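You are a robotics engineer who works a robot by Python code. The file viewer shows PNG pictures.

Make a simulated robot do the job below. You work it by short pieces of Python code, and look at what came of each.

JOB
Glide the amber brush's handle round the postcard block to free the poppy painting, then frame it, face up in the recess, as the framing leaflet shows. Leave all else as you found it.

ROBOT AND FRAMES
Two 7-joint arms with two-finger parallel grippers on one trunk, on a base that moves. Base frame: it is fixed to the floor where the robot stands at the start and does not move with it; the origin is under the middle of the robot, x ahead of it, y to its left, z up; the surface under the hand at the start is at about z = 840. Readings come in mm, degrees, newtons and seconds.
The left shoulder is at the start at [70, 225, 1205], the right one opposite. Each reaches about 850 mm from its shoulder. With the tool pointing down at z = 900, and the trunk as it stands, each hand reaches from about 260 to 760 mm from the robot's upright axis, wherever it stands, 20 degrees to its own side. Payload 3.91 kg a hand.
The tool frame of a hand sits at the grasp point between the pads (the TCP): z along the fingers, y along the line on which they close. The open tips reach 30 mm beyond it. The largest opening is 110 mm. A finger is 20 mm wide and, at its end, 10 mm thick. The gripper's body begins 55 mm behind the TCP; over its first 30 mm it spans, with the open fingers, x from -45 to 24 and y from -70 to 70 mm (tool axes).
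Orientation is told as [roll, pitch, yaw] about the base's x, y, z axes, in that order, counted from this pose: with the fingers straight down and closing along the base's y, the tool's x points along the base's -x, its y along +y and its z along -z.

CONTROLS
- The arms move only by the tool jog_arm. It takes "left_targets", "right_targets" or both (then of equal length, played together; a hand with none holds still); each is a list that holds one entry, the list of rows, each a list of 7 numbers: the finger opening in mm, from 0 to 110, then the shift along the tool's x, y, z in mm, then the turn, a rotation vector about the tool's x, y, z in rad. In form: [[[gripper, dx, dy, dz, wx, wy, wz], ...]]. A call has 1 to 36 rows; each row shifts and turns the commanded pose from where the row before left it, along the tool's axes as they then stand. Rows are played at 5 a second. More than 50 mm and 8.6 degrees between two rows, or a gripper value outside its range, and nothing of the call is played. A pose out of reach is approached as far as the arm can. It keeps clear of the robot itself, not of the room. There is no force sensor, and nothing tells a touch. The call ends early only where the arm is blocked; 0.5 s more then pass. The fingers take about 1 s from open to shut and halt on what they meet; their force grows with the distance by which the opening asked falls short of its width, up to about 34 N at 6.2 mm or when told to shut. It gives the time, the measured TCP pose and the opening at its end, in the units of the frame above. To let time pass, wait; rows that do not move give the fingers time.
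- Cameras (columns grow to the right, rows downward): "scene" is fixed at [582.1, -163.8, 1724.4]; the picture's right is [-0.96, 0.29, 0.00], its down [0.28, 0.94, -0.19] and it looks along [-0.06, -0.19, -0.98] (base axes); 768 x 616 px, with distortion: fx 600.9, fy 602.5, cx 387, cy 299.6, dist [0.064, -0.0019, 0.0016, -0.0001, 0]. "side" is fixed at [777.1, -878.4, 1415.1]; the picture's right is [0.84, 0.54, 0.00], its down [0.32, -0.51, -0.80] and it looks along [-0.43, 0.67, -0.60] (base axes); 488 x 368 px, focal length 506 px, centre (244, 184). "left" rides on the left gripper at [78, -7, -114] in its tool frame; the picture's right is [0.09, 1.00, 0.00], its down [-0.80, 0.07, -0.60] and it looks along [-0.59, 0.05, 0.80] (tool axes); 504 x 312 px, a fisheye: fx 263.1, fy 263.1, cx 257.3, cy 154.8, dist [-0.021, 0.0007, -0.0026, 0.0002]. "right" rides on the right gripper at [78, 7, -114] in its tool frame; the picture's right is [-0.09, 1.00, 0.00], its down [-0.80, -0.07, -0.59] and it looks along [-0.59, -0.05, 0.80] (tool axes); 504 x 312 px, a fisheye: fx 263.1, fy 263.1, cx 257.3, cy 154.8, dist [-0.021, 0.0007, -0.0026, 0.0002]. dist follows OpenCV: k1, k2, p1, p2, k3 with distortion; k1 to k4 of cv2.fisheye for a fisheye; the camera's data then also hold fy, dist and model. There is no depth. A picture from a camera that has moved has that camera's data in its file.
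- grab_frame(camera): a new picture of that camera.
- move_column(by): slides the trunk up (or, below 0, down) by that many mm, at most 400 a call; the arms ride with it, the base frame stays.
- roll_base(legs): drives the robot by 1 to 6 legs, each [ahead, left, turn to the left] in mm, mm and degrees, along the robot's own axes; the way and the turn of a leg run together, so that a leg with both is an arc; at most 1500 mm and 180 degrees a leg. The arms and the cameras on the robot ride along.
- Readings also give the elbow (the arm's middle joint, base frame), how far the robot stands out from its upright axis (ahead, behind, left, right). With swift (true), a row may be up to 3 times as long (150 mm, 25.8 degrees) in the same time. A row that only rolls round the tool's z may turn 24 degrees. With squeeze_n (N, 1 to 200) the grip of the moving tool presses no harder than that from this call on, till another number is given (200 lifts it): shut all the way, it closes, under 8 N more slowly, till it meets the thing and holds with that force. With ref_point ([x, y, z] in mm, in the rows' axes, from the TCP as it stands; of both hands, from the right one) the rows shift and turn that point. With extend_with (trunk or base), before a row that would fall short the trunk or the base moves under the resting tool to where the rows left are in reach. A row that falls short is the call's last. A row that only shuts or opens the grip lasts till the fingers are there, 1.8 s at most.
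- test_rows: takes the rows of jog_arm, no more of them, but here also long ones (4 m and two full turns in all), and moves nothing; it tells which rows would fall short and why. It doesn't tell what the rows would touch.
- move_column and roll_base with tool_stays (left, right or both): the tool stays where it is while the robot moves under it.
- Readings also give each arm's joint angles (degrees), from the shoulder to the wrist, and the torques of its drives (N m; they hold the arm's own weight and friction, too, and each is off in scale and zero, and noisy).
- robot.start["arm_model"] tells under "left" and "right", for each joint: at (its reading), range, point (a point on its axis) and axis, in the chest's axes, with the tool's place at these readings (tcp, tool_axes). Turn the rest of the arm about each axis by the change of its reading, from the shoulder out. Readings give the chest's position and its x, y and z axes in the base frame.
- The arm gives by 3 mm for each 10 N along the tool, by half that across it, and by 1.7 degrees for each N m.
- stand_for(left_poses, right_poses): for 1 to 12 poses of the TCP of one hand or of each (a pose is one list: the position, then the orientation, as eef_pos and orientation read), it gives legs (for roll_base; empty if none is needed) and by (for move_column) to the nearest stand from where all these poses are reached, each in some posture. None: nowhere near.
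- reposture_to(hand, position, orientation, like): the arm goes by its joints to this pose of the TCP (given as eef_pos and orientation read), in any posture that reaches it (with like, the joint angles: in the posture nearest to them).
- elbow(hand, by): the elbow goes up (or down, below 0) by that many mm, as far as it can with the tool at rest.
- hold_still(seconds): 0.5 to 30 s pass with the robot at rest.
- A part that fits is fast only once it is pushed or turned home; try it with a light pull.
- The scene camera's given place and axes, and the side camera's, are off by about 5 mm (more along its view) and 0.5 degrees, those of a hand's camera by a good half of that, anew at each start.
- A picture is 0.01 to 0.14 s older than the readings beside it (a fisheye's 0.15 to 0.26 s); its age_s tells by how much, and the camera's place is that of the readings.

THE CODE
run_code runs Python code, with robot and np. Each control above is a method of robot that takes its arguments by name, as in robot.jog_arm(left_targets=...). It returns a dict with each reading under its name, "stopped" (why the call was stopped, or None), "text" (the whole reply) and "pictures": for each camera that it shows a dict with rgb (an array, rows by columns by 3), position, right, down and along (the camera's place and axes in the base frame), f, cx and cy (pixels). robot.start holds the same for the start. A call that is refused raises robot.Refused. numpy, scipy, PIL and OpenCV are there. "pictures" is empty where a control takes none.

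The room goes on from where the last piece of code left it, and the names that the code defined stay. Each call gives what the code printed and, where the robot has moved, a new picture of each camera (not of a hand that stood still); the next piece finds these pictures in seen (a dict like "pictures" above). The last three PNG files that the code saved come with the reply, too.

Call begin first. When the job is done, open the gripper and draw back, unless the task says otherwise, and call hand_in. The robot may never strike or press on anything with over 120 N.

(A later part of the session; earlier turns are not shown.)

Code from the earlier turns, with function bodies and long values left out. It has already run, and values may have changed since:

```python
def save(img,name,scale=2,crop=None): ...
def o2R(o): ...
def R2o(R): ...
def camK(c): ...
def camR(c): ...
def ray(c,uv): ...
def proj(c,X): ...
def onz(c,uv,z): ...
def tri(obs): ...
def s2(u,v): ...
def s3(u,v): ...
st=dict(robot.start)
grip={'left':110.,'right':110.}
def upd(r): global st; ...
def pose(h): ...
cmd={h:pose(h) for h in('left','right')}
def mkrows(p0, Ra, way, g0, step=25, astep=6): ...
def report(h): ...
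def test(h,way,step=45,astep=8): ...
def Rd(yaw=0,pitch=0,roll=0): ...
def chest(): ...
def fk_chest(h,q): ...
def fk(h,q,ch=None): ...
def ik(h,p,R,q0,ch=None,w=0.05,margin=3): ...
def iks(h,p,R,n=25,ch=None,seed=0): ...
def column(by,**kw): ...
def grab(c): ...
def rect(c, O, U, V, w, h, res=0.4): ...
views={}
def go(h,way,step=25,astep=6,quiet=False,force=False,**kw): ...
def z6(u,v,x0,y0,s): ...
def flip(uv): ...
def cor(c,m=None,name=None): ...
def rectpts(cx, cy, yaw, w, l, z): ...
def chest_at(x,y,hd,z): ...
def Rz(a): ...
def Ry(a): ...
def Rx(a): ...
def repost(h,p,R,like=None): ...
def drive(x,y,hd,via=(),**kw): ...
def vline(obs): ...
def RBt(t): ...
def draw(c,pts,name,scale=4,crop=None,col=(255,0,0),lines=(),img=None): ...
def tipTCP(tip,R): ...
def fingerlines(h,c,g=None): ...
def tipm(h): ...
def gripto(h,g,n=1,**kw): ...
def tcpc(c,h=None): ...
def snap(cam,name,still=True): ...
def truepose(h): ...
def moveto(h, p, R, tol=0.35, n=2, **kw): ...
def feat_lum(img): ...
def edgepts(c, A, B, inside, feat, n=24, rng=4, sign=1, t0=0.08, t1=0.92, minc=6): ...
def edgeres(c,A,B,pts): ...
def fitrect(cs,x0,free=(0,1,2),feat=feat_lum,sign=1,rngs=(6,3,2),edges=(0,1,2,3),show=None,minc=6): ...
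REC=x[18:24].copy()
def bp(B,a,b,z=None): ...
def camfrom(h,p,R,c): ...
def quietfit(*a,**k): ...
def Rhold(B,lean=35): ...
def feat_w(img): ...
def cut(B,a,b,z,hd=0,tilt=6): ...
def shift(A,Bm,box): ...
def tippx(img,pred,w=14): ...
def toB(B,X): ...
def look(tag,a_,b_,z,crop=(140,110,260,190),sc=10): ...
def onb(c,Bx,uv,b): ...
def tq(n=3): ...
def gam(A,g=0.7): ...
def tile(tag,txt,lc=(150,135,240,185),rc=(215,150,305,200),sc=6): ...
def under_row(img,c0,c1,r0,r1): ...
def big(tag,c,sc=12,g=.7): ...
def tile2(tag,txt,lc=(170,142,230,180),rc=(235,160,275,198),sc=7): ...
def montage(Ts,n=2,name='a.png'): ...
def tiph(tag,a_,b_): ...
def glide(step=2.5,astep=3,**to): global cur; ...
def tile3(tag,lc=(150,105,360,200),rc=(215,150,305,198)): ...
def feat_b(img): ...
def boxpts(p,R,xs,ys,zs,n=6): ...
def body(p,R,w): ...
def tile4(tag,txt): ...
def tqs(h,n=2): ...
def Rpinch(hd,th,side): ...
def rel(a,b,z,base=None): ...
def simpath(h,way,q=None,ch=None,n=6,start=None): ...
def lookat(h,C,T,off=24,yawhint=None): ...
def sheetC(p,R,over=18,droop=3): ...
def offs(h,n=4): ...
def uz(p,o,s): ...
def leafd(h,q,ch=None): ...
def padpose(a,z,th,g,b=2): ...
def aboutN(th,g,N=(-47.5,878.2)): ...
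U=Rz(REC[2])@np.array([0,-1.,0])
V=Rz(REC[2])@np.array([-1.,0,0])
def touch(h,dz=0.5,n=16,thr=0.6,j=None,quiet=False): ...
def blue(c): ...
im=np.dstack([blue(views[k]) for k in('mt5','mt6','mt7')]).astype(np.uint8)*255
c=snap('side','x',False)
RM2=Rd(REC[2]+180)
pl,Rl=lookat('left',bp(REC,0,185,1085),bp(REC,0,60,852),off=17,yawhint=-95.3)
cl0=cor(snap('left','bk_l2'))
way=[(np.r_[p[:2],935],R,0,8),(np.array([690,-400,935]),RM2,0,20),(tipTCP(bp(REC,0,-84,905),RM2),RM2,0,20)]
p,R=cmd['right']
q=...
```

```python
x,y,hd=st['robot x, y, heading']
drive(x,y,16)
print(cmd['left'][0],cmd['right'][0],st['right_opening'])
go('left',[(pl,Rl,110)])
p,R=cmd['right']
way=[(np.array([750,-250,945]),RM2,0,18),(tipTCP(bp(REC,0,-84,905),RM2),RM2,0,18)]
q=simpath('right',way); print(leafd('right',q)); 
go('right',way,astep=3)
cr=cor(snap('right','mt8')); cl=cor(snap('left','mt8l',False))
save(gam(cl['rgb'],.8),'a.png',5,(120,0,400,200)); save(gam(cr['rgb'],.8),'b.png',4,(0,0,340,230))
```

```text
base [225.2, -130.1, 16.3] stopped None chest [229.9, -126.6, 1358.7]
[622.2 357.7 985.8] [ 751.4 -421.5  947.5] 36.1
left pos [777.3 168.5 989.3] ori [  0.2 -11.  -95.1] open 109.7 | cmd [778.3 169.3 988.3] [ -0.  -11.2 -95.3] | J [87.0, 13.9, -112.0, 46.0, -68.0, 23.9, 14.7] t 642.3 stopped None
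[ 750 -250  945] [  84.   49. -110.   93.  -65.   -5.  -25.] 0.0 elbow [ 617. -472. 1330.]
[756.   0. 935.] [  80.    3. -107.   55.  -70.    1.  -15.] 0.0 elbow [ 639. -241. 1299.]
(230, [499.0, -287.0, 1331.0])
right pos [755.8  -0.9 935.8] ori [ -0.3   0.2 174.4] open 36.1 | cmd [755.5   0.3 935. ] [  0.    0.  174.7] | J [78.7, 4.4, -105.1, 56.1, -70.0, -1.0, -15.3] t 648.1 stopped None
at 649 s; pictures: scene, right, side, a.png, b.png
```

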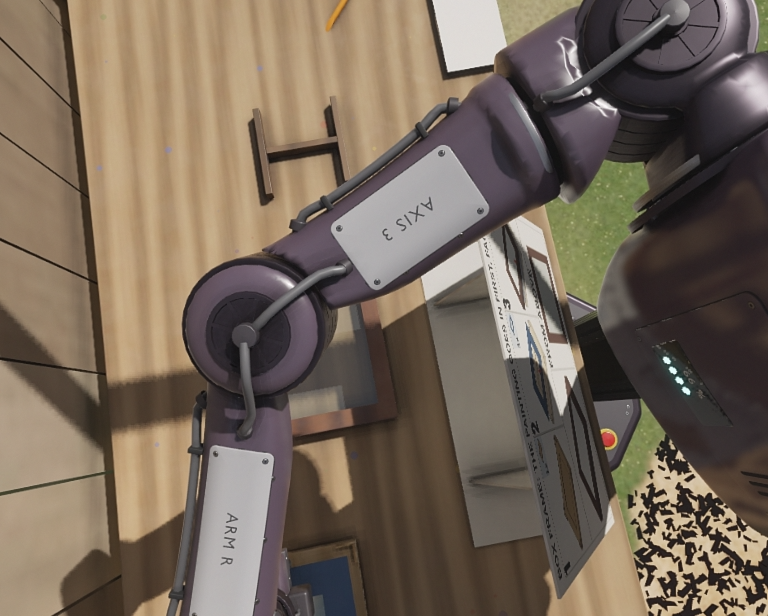

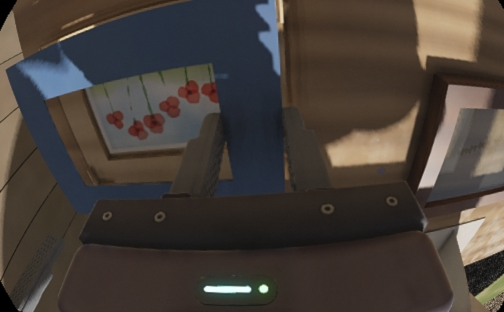

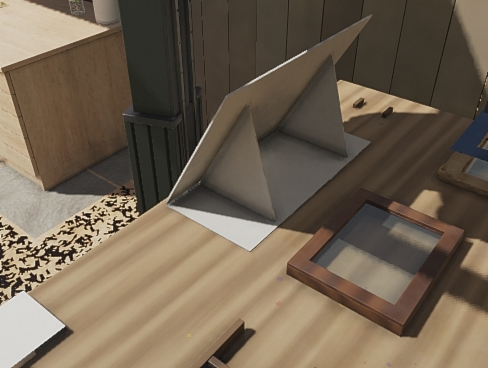

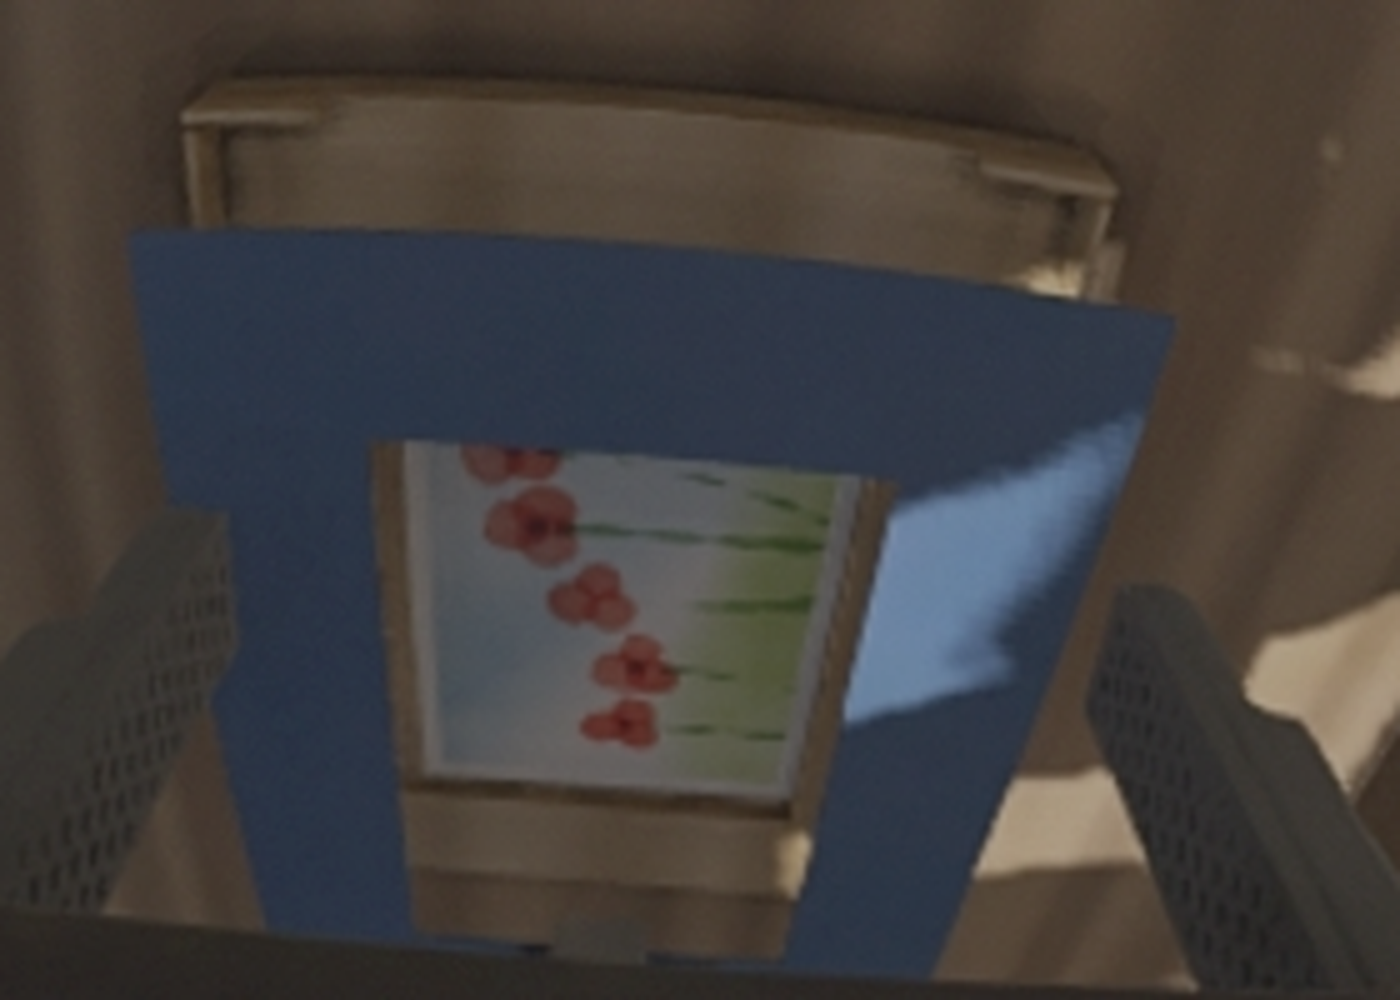

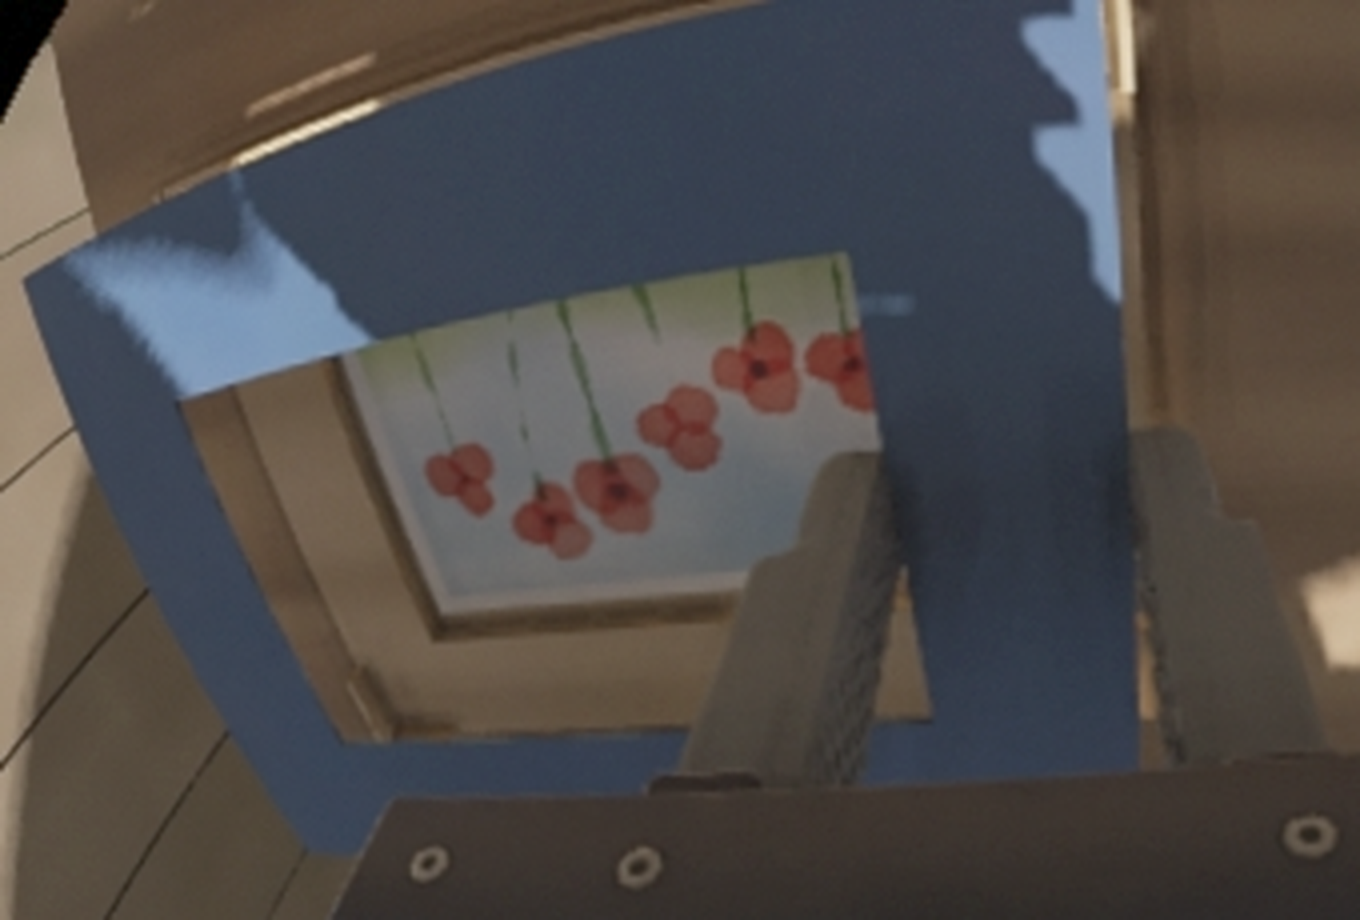

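```python
go('right',[(tipTCP(bp(REC,0,-84,875),RM2),RM2,0,8),(tipTCP(bp(REC,0,-84,862.5),RM2),RM2,0,3)])
def avgsnap(cam,name,n=4):
    c=cor(snap(cam,name)); ims=[c['rgb'].astype(float)]+[robot.grab_frame(camera=cam)['pictures'][cam]['rgb'].astype(float) for i in range(n-1)]
    c=dict(c); c['rgb']=np.clip(np.mean(ims,0),0,255).astype(np.uint8); return c
cl=avgsnap('left','mt9l'); cr=avgsnap('right','mt9')
def enh(x,g=.7):
    x=x.astype(float); x=(x/np.percentile(x,99.5)).clip(0,1)**g; return (x*255).astype(np.uint8)
save(enh(cl['rgb'][0:200,140:370]),'a.png',6); save(enh(cr['rgb'][0:230,0:340]),'b.png',4)
```

```text
right pos [754.8  -1.1 892.8] ori [ -0.3   0.2 174.5] open 36.1 | cmd [755.5   0.3 892.5] [  0.    0.  174.7] | J [74.4, 1.7, -107.5, 49.6, -65.8, -1.1, -18.3] t 650.7 stopped None
at 652 s; pictures: scene, right, side, a.png, b.png
```

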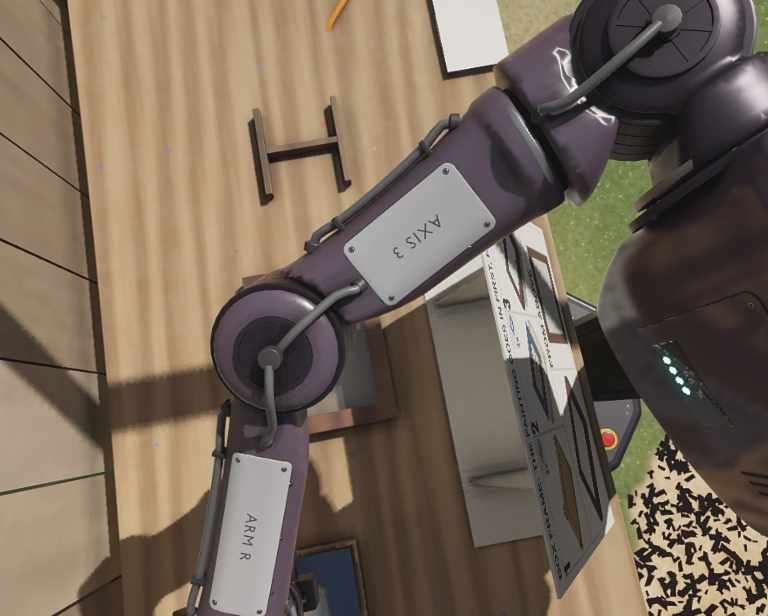

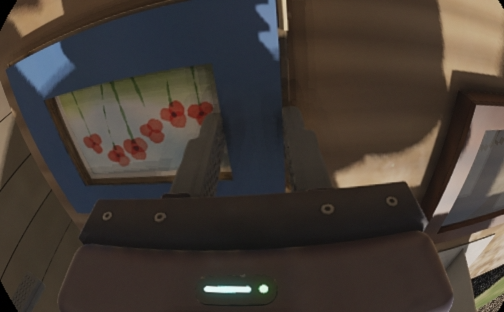

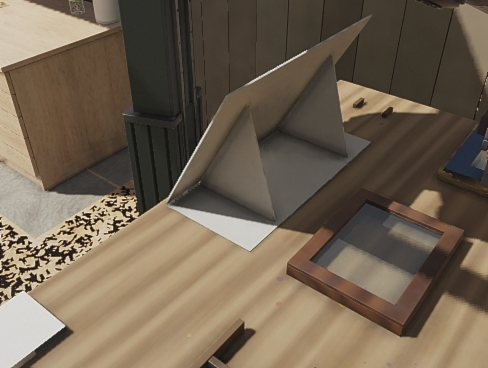

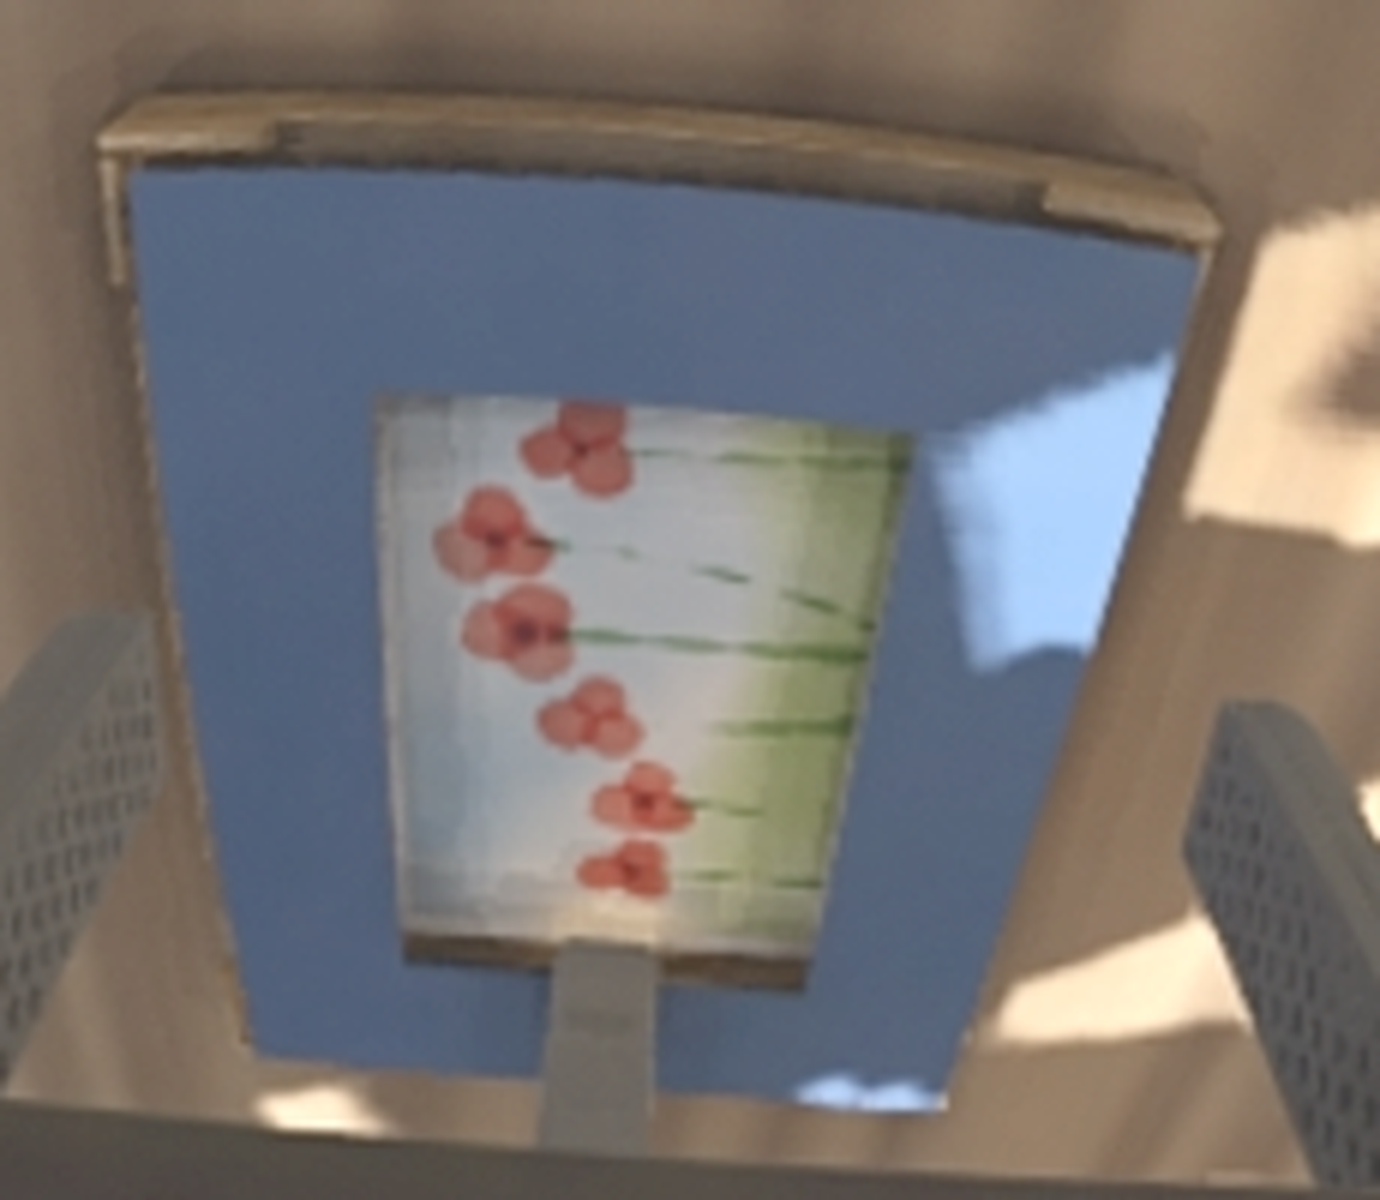

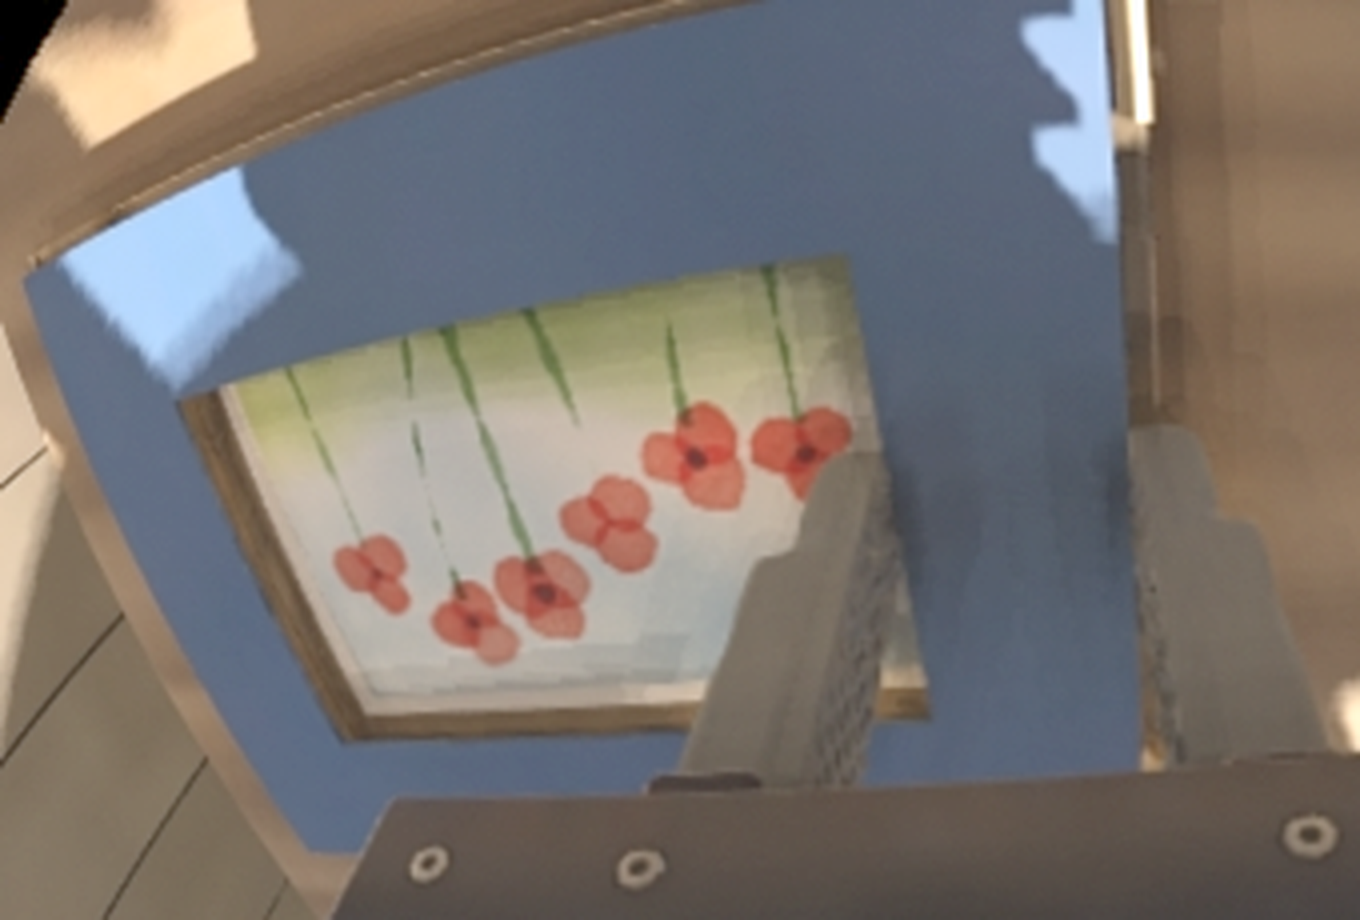

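```python
Mh=fitrect([cl],[REC[0],REC[1],REC[2],162,212,866.5],free=(0,1,2,3,4),feat=feat_b,rngs=(4,2),minc=2)
Wh=fitrect([cl],[REC[0],REC[1],REC[2],84,133,866.5],free=(0,1,2,3,4),feat=feat_b,sign=-1,rngs=(4,2),minc=2)
print(toB(REC,np.r_[Mh[:2],0]),toB(REC,np.r_[Wh[:2],0]))
for n,p_,z in [('g NL',(97,143),861),('g FL',(1222,235),861),('g NL end',(112,282),861),('m NL',(128,172),866.5),('m FL',(1200,260),866.5),('m NR',(255,1053),866.5),('m FR',(947,1110),866.5)]:
    print(n,z,toB(REC,onz(cl,uz(p_,(140,0),6),z)))
c0=cor(views['bk_l2'])
for n,p_,z in [('g NL',(186,108),861),('g FL',(1138,188),861),('g NR',(308,880),861),('g FR',(893,922),861),('r NL',(372,243),852.4),('r FL',(922,290),852.4),('r NR',(405,793),852.4),('r FR',(800,823),852.4)]:
    print(n,z,toB(REC,onz(c0,uz(p_,(120,0),5),z)))
c0=cor(views['mt8l'])
for n,p_,z in [('g NL',(180,116),861),('g FL',(1120,191),861)]:
    print(n,z,toB(REC,onz(c0,uz(p_,(120,0),5),z)))
ims=[enh(rect(c_,bp(REC,100,125,861),U,V,250,200,0.25)) for c_ in (cl,cor(views['bk_l2']))]
save(np.vstack(ims),'c.png',1)
```

```text
fit [1175.37, 46.64, -5.57, -660.45, 209.42, 866.5] n [0, 20, 24, 17] med 0.22
fit [767.01, 86.87, -5.23, 85.34, 132.96, 866.5] n [24, 24, 24, 19] med 0.18
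[[413.8   1.    0. ]] [[3.4 3.2 0. ]]
g NL 861 [[-82.4 109.4 861. ]]
g FL 861 [[ 86.9 109.2 861. ]]
g NL end 861 [[-82.1  85.3 861. ]]
m NL 866.5 [[-75.6 106.4 866.5]]
m FL 866.5 [[ 82.6 106.4 866.5]]
m NR 866.5 [[ -75.4 -100.5  866.5]]
m FR 866.5 [[  85.3 -102.   866.5]]
g NL 861 [[-83.4 108.3 861. ]]
g FL 861 [[ 85.7 108.5 861. ]]
g NR 861 [[ -81.1 -109.7  861. ]]
g FR 861 [[  83.9 -107.9  861. ]]
r NL 852.4 [[-51.6  77.  852.4]]
r FL 852.4 [[ 52.7  76.7 852.4]]
r NR 852.4 [[-52.2 -79.  852.4]]
r FR 852.4 [[ 52.8 -78.5 852.4]]
g NL 861 [[-82.5 110.  861. ]]
g FL 861 [[ 87.  110.2 861. ]]
at 652 s; pictures: c.png
```

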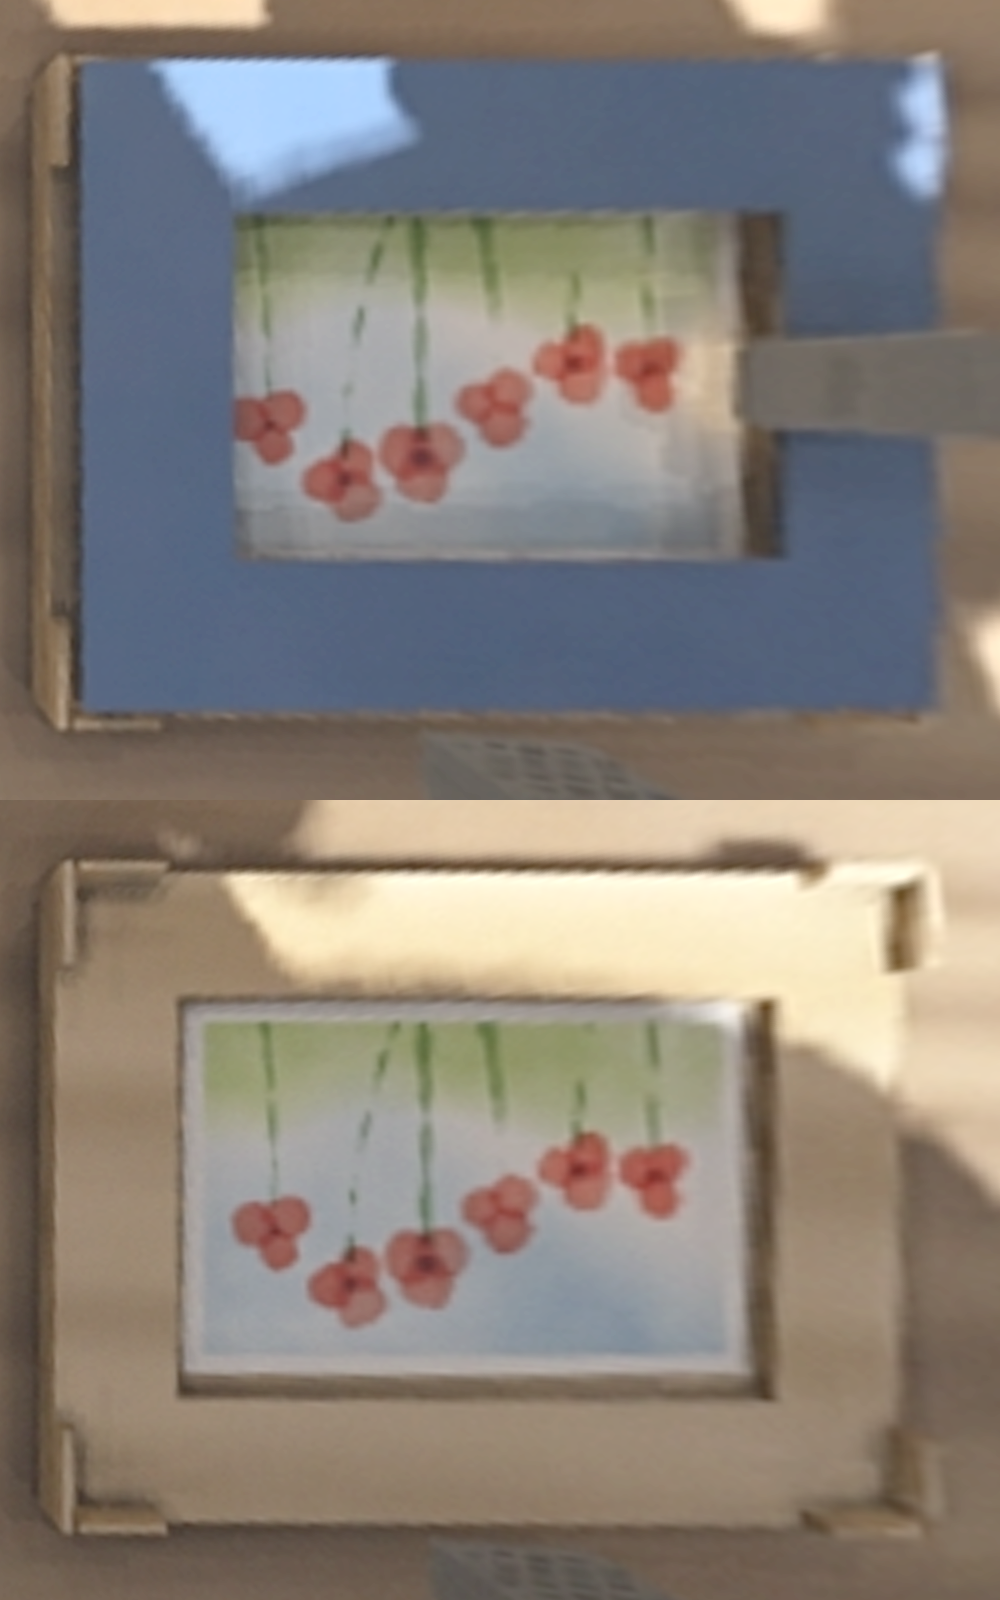

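```python
RM3=Rd(REC[2]+180-0.3)
go('right',[(tipTCP(bp(REC,-2.2,-84.5,862.5),RM3),RM3,0,1.5),(tipTCP(bp(REC,-2.2,-84.5,857.5),RM3),RM3,0,1.2)])
print(tqs('right'))
cl=avgsnap('left','mt10l'); cr=avgsnap('right','mt10')
save(enh(cl['rgb'][0:200,140:370]),'a.png',6); save(enh(cr['rgb'][0:230,0:340]),'b.png',4)
im=np.dstack([blue(views[k]) for k in('mt7','mt9','mt10')]).astype(np.uint8)*255
save(im,'c.png',3,(0,0,330,230))
```

```text
right pos [753.1  -1.5 886.7] ori [ -0.3   0.2 174.5] open 36.1 | cmd [753.3   0.  887.5] [  0.    0.  174.4] | J [73.8, 1.6, -107.6, 49.5, -65.3, -1.4, -18.3] t 653.4 stopped None
[19.08, -1.18, 6.34, -2.38, 0.18, -0.0, -0.02]
at 655 s; pictures: scene, right, side, a.png, b.png, c.png
```

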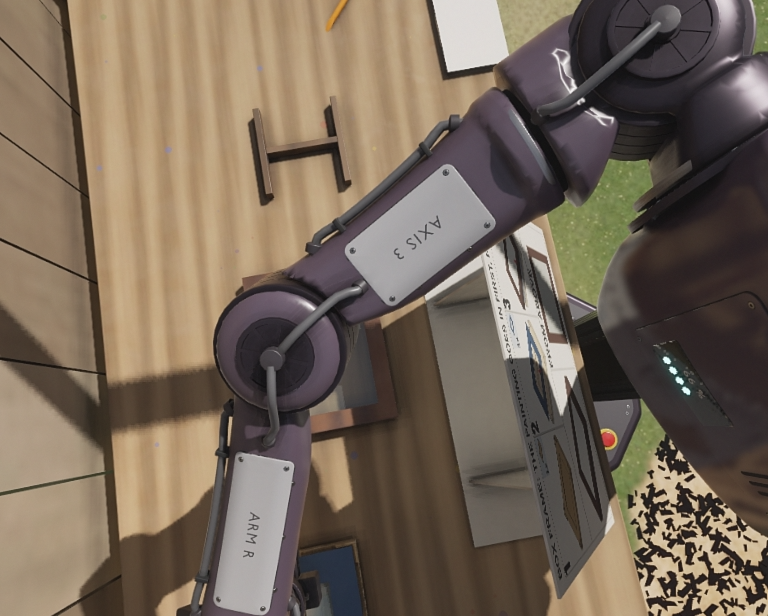

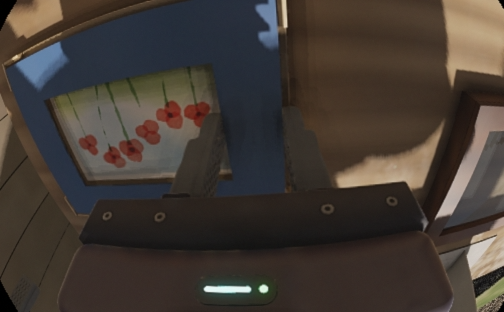

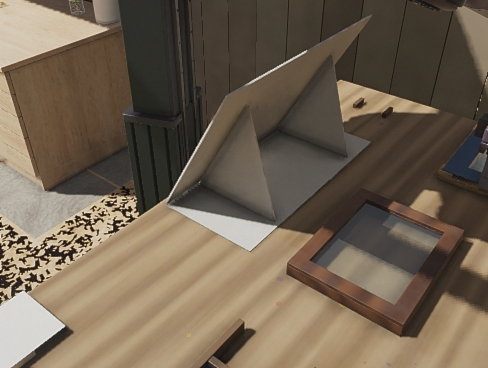

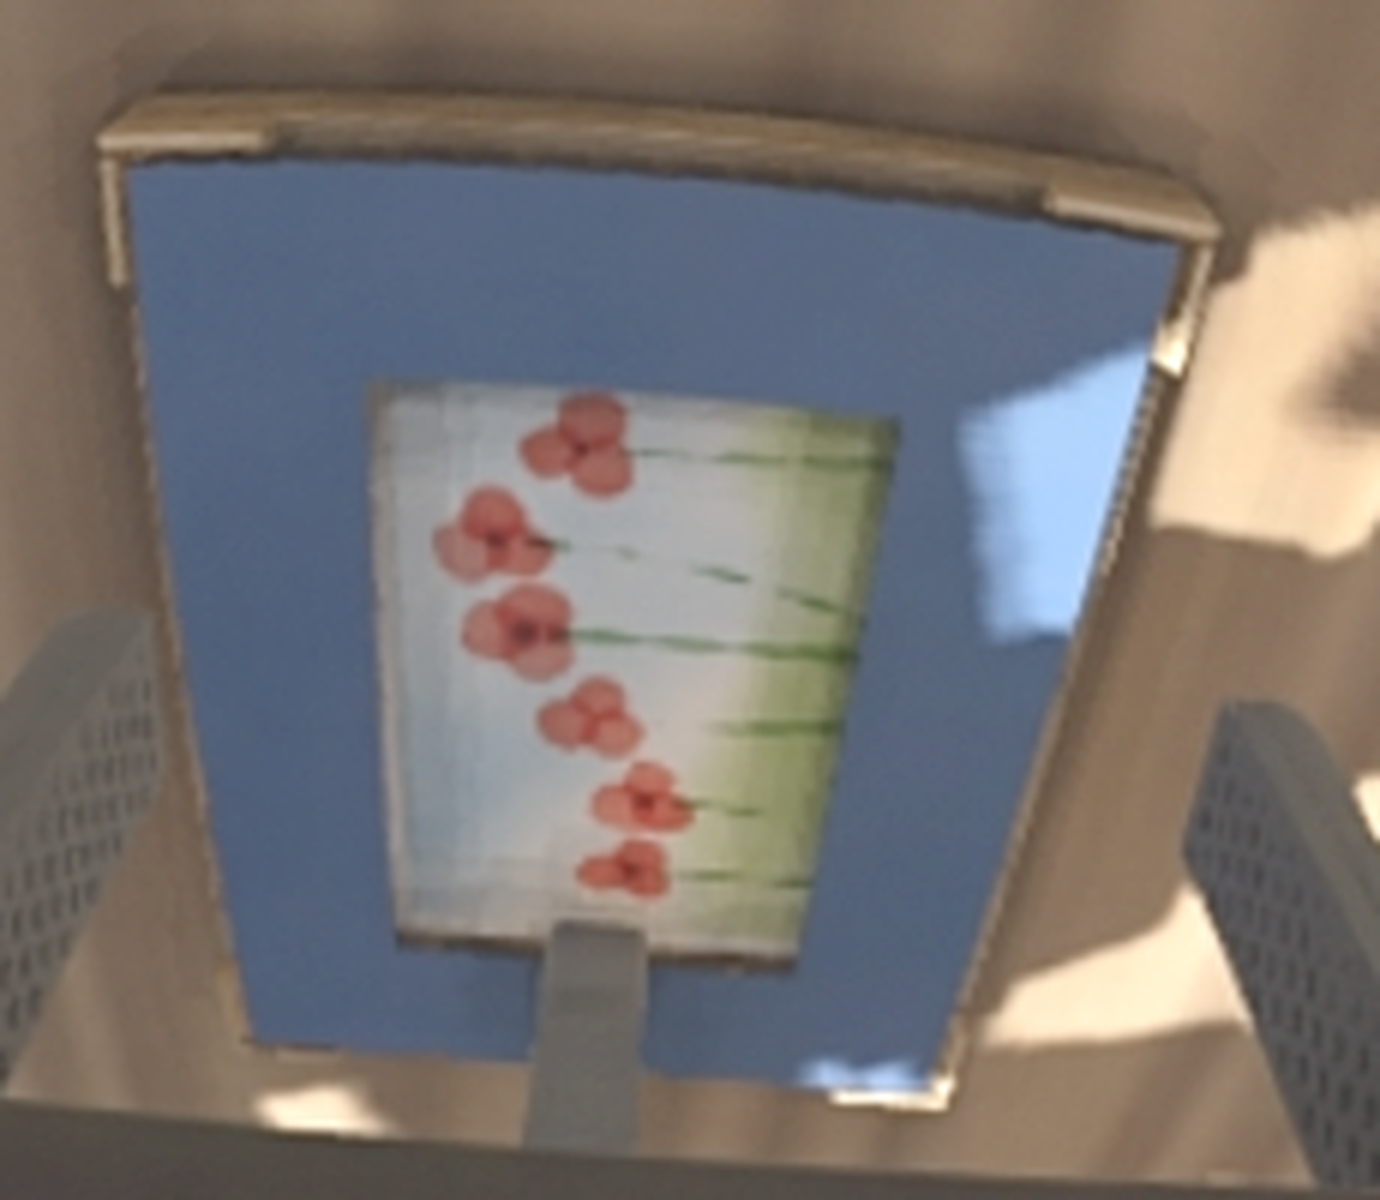

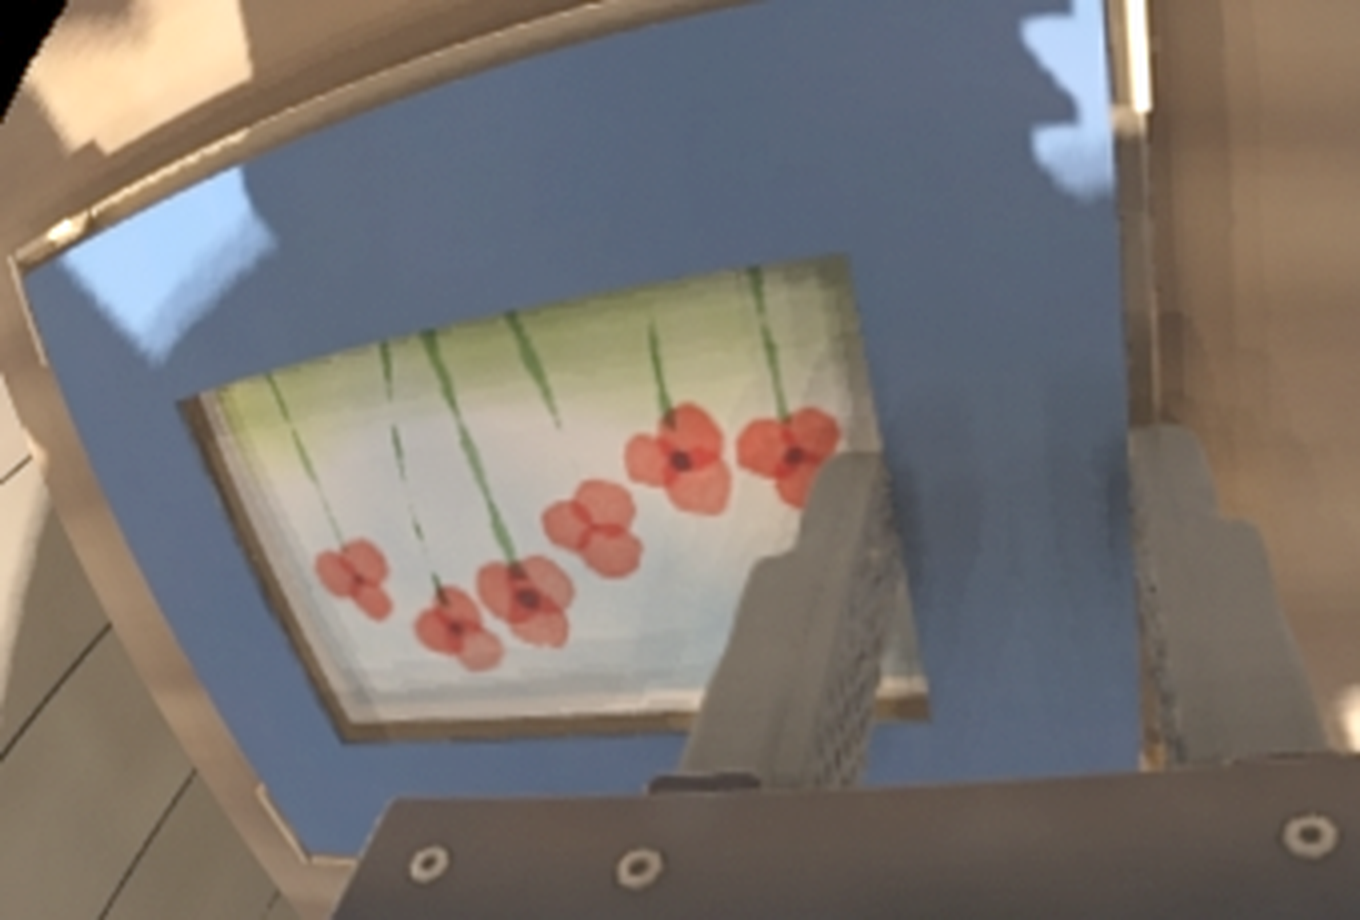

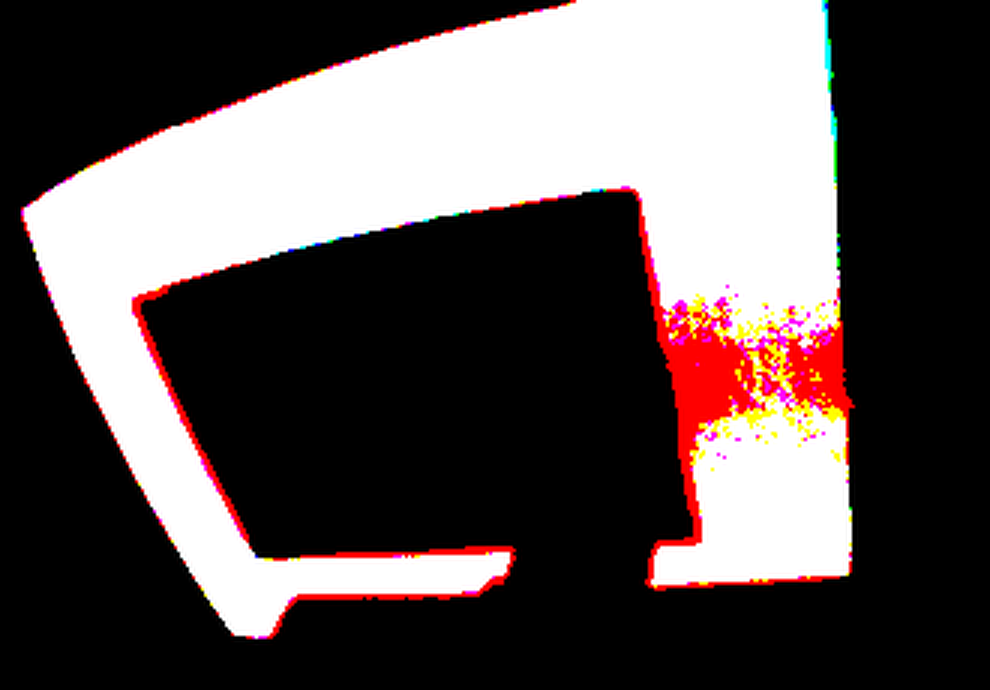

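```python
go('right',[(tipTCP(bp(REC,-1.8,-84.5,856.5),RM3),RM3,0,1.2)])
touch('right',0.5,10,0.7)
cl=avgsnap('left','mt11l'); cr=avgsnap('right','mt11')
save(enh(cl['rgb'][0:200,140:370]),'a.png',6); save(enh(cr['rgb'][0:230,0:340]),'b.png',4)
```

```text
right pos [753.1  -1.8 885.9] ori [ -0.3   0.2 174.4] open 36.1 | cmd [753.7   0.  886.5] [  0.    0.  174.4] | J [73.6, 1.5, -107.7, 49.2, -65.2, -1.4, -18.4] t 656.1 stopped None
856.0 855.8 [19.02, -0.94, 6.55, -2.45, 0.2]
855.5 854.5 [19.14, -1.02, 6.43, -2.43, 0.2]
855.0 854.5 [18.92, -1.43, 6.4, -2.28, 0.18]
854.5 853.5 [18.7, -1.2, 6.28, -2.3, 0.28]
854.0 853.5 [18.63, -1.41, 6.2, -2.34, 0.23]
853.5 853.5 [18.9, -1.23, 6.22, -2.29, 0.21]
853.0 853.5 [17.48, -1.06, 5.58, -2.29, 0.08]
touch at cmd tip z 853.0 [-1.3  0.2 -0.8  0.  -0.1 -0.  -0. ]
at 667 s; pictures: scene, right, side, a.png, b.png
```

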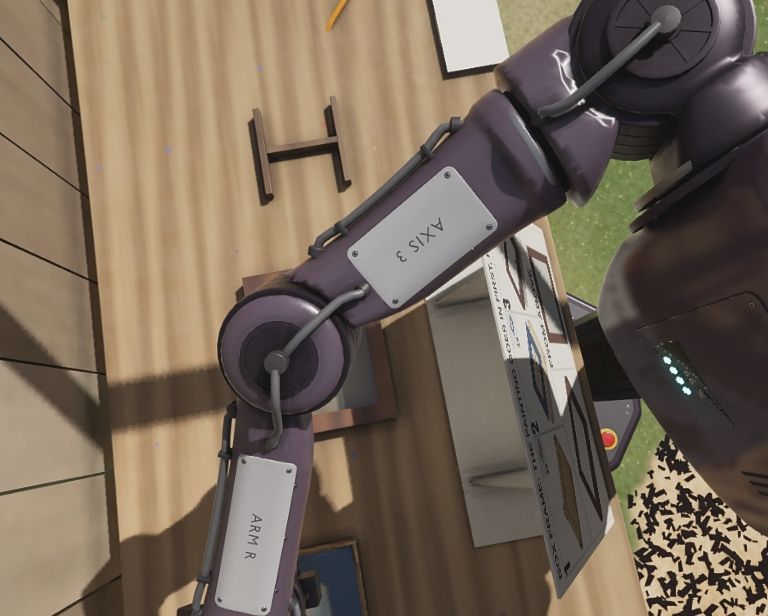

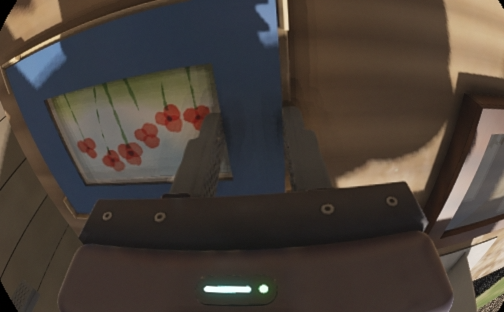

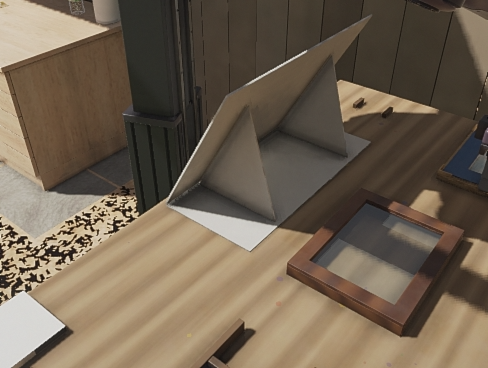

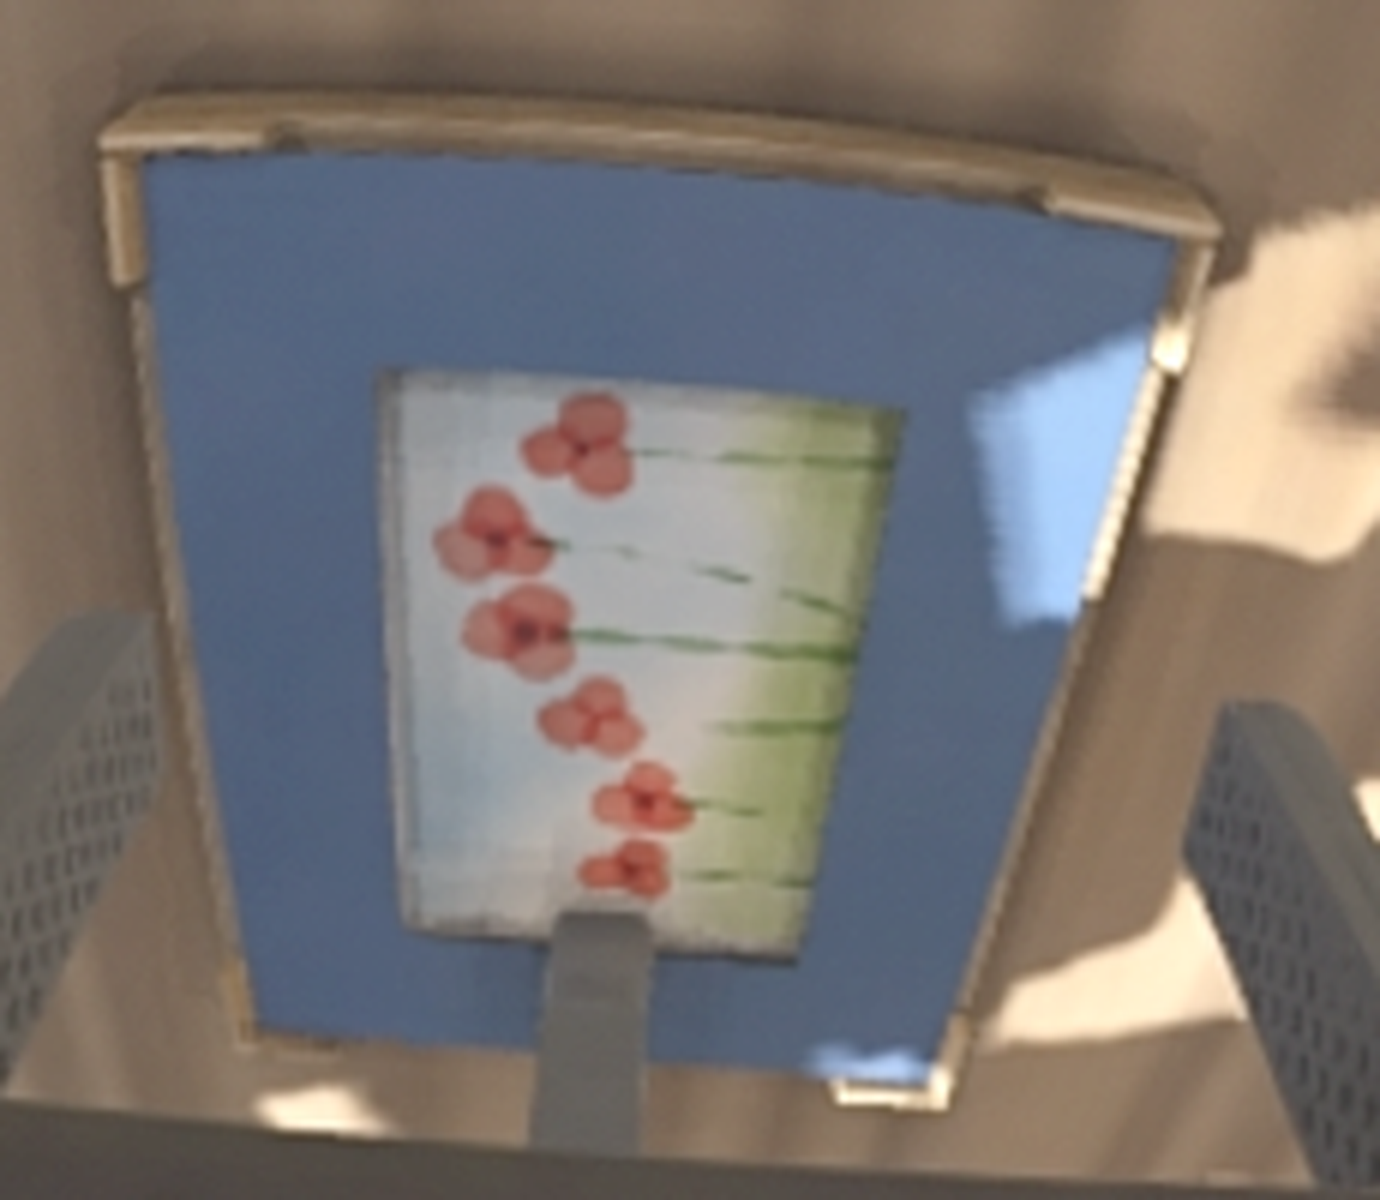

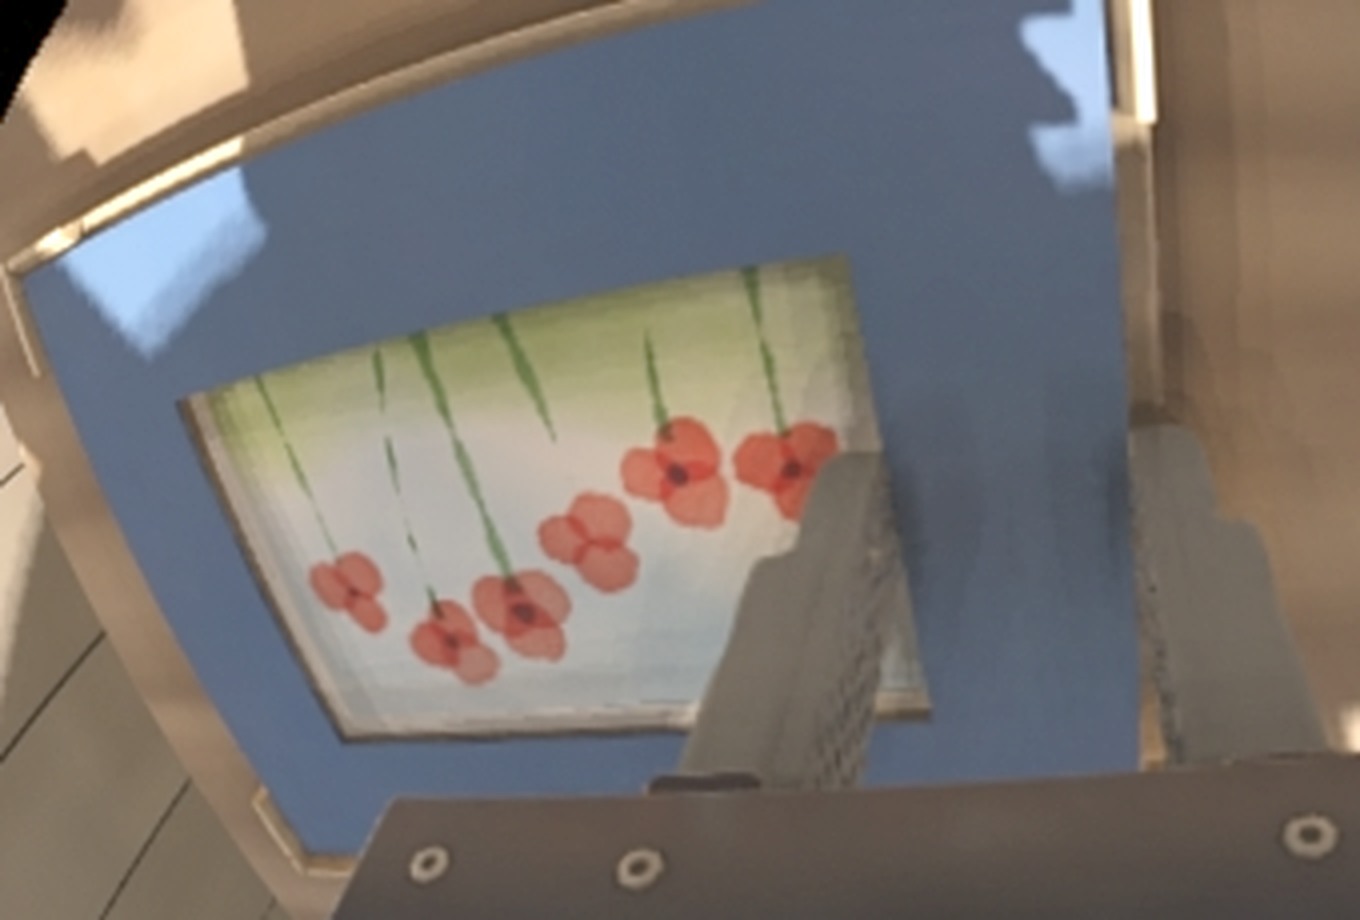

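```python
p,R=cmd['right']
go('right',[(p+[0,0,0.5],R,0)],force=True)
r=upd(robot.jog_arm(right_targets=[[[float(g),0,0,0,0,0,0] for g in (41,41,41,45,48,48)]])); grip['right']=48.
print(st['right_opening'])
go('right',[(p+[0,0,12],R,48,3),(p+[0,0,60],R,48,12)])
cl=avgsnap('left','mt12l'); cr=avgsnap('right','mt12')
save(enh(cl['rgb'][0:200,140:370]),'a.png',6); save(enh(cr['rgb'][0:230,0:340]),'b.png',4)
```

```text
right pos [753.8  -2.3 883.5] ori [ -0.2   0.2 174.4] open 36.1 | cmd [753.7   0.  883.5] [  0.    0.  174.4] | J [73.4, 1.1, -107.9, 48.3, -65.0, -1.1, -18.8] t 667.0 stopped None
47.9
right pos [753.9  -1.  943.7] ori [  0.    0.1 174.6] open 48.3 | cmd [753.7   0.  943. ] [  0.    0.  174.4] | J [81.0, 5.0, -106.0, 58.9, -70.8, 0.4, -13.2] t 671.1 stopped None
at 672 s; pictures: scene, right, side, a.png, b.png
```

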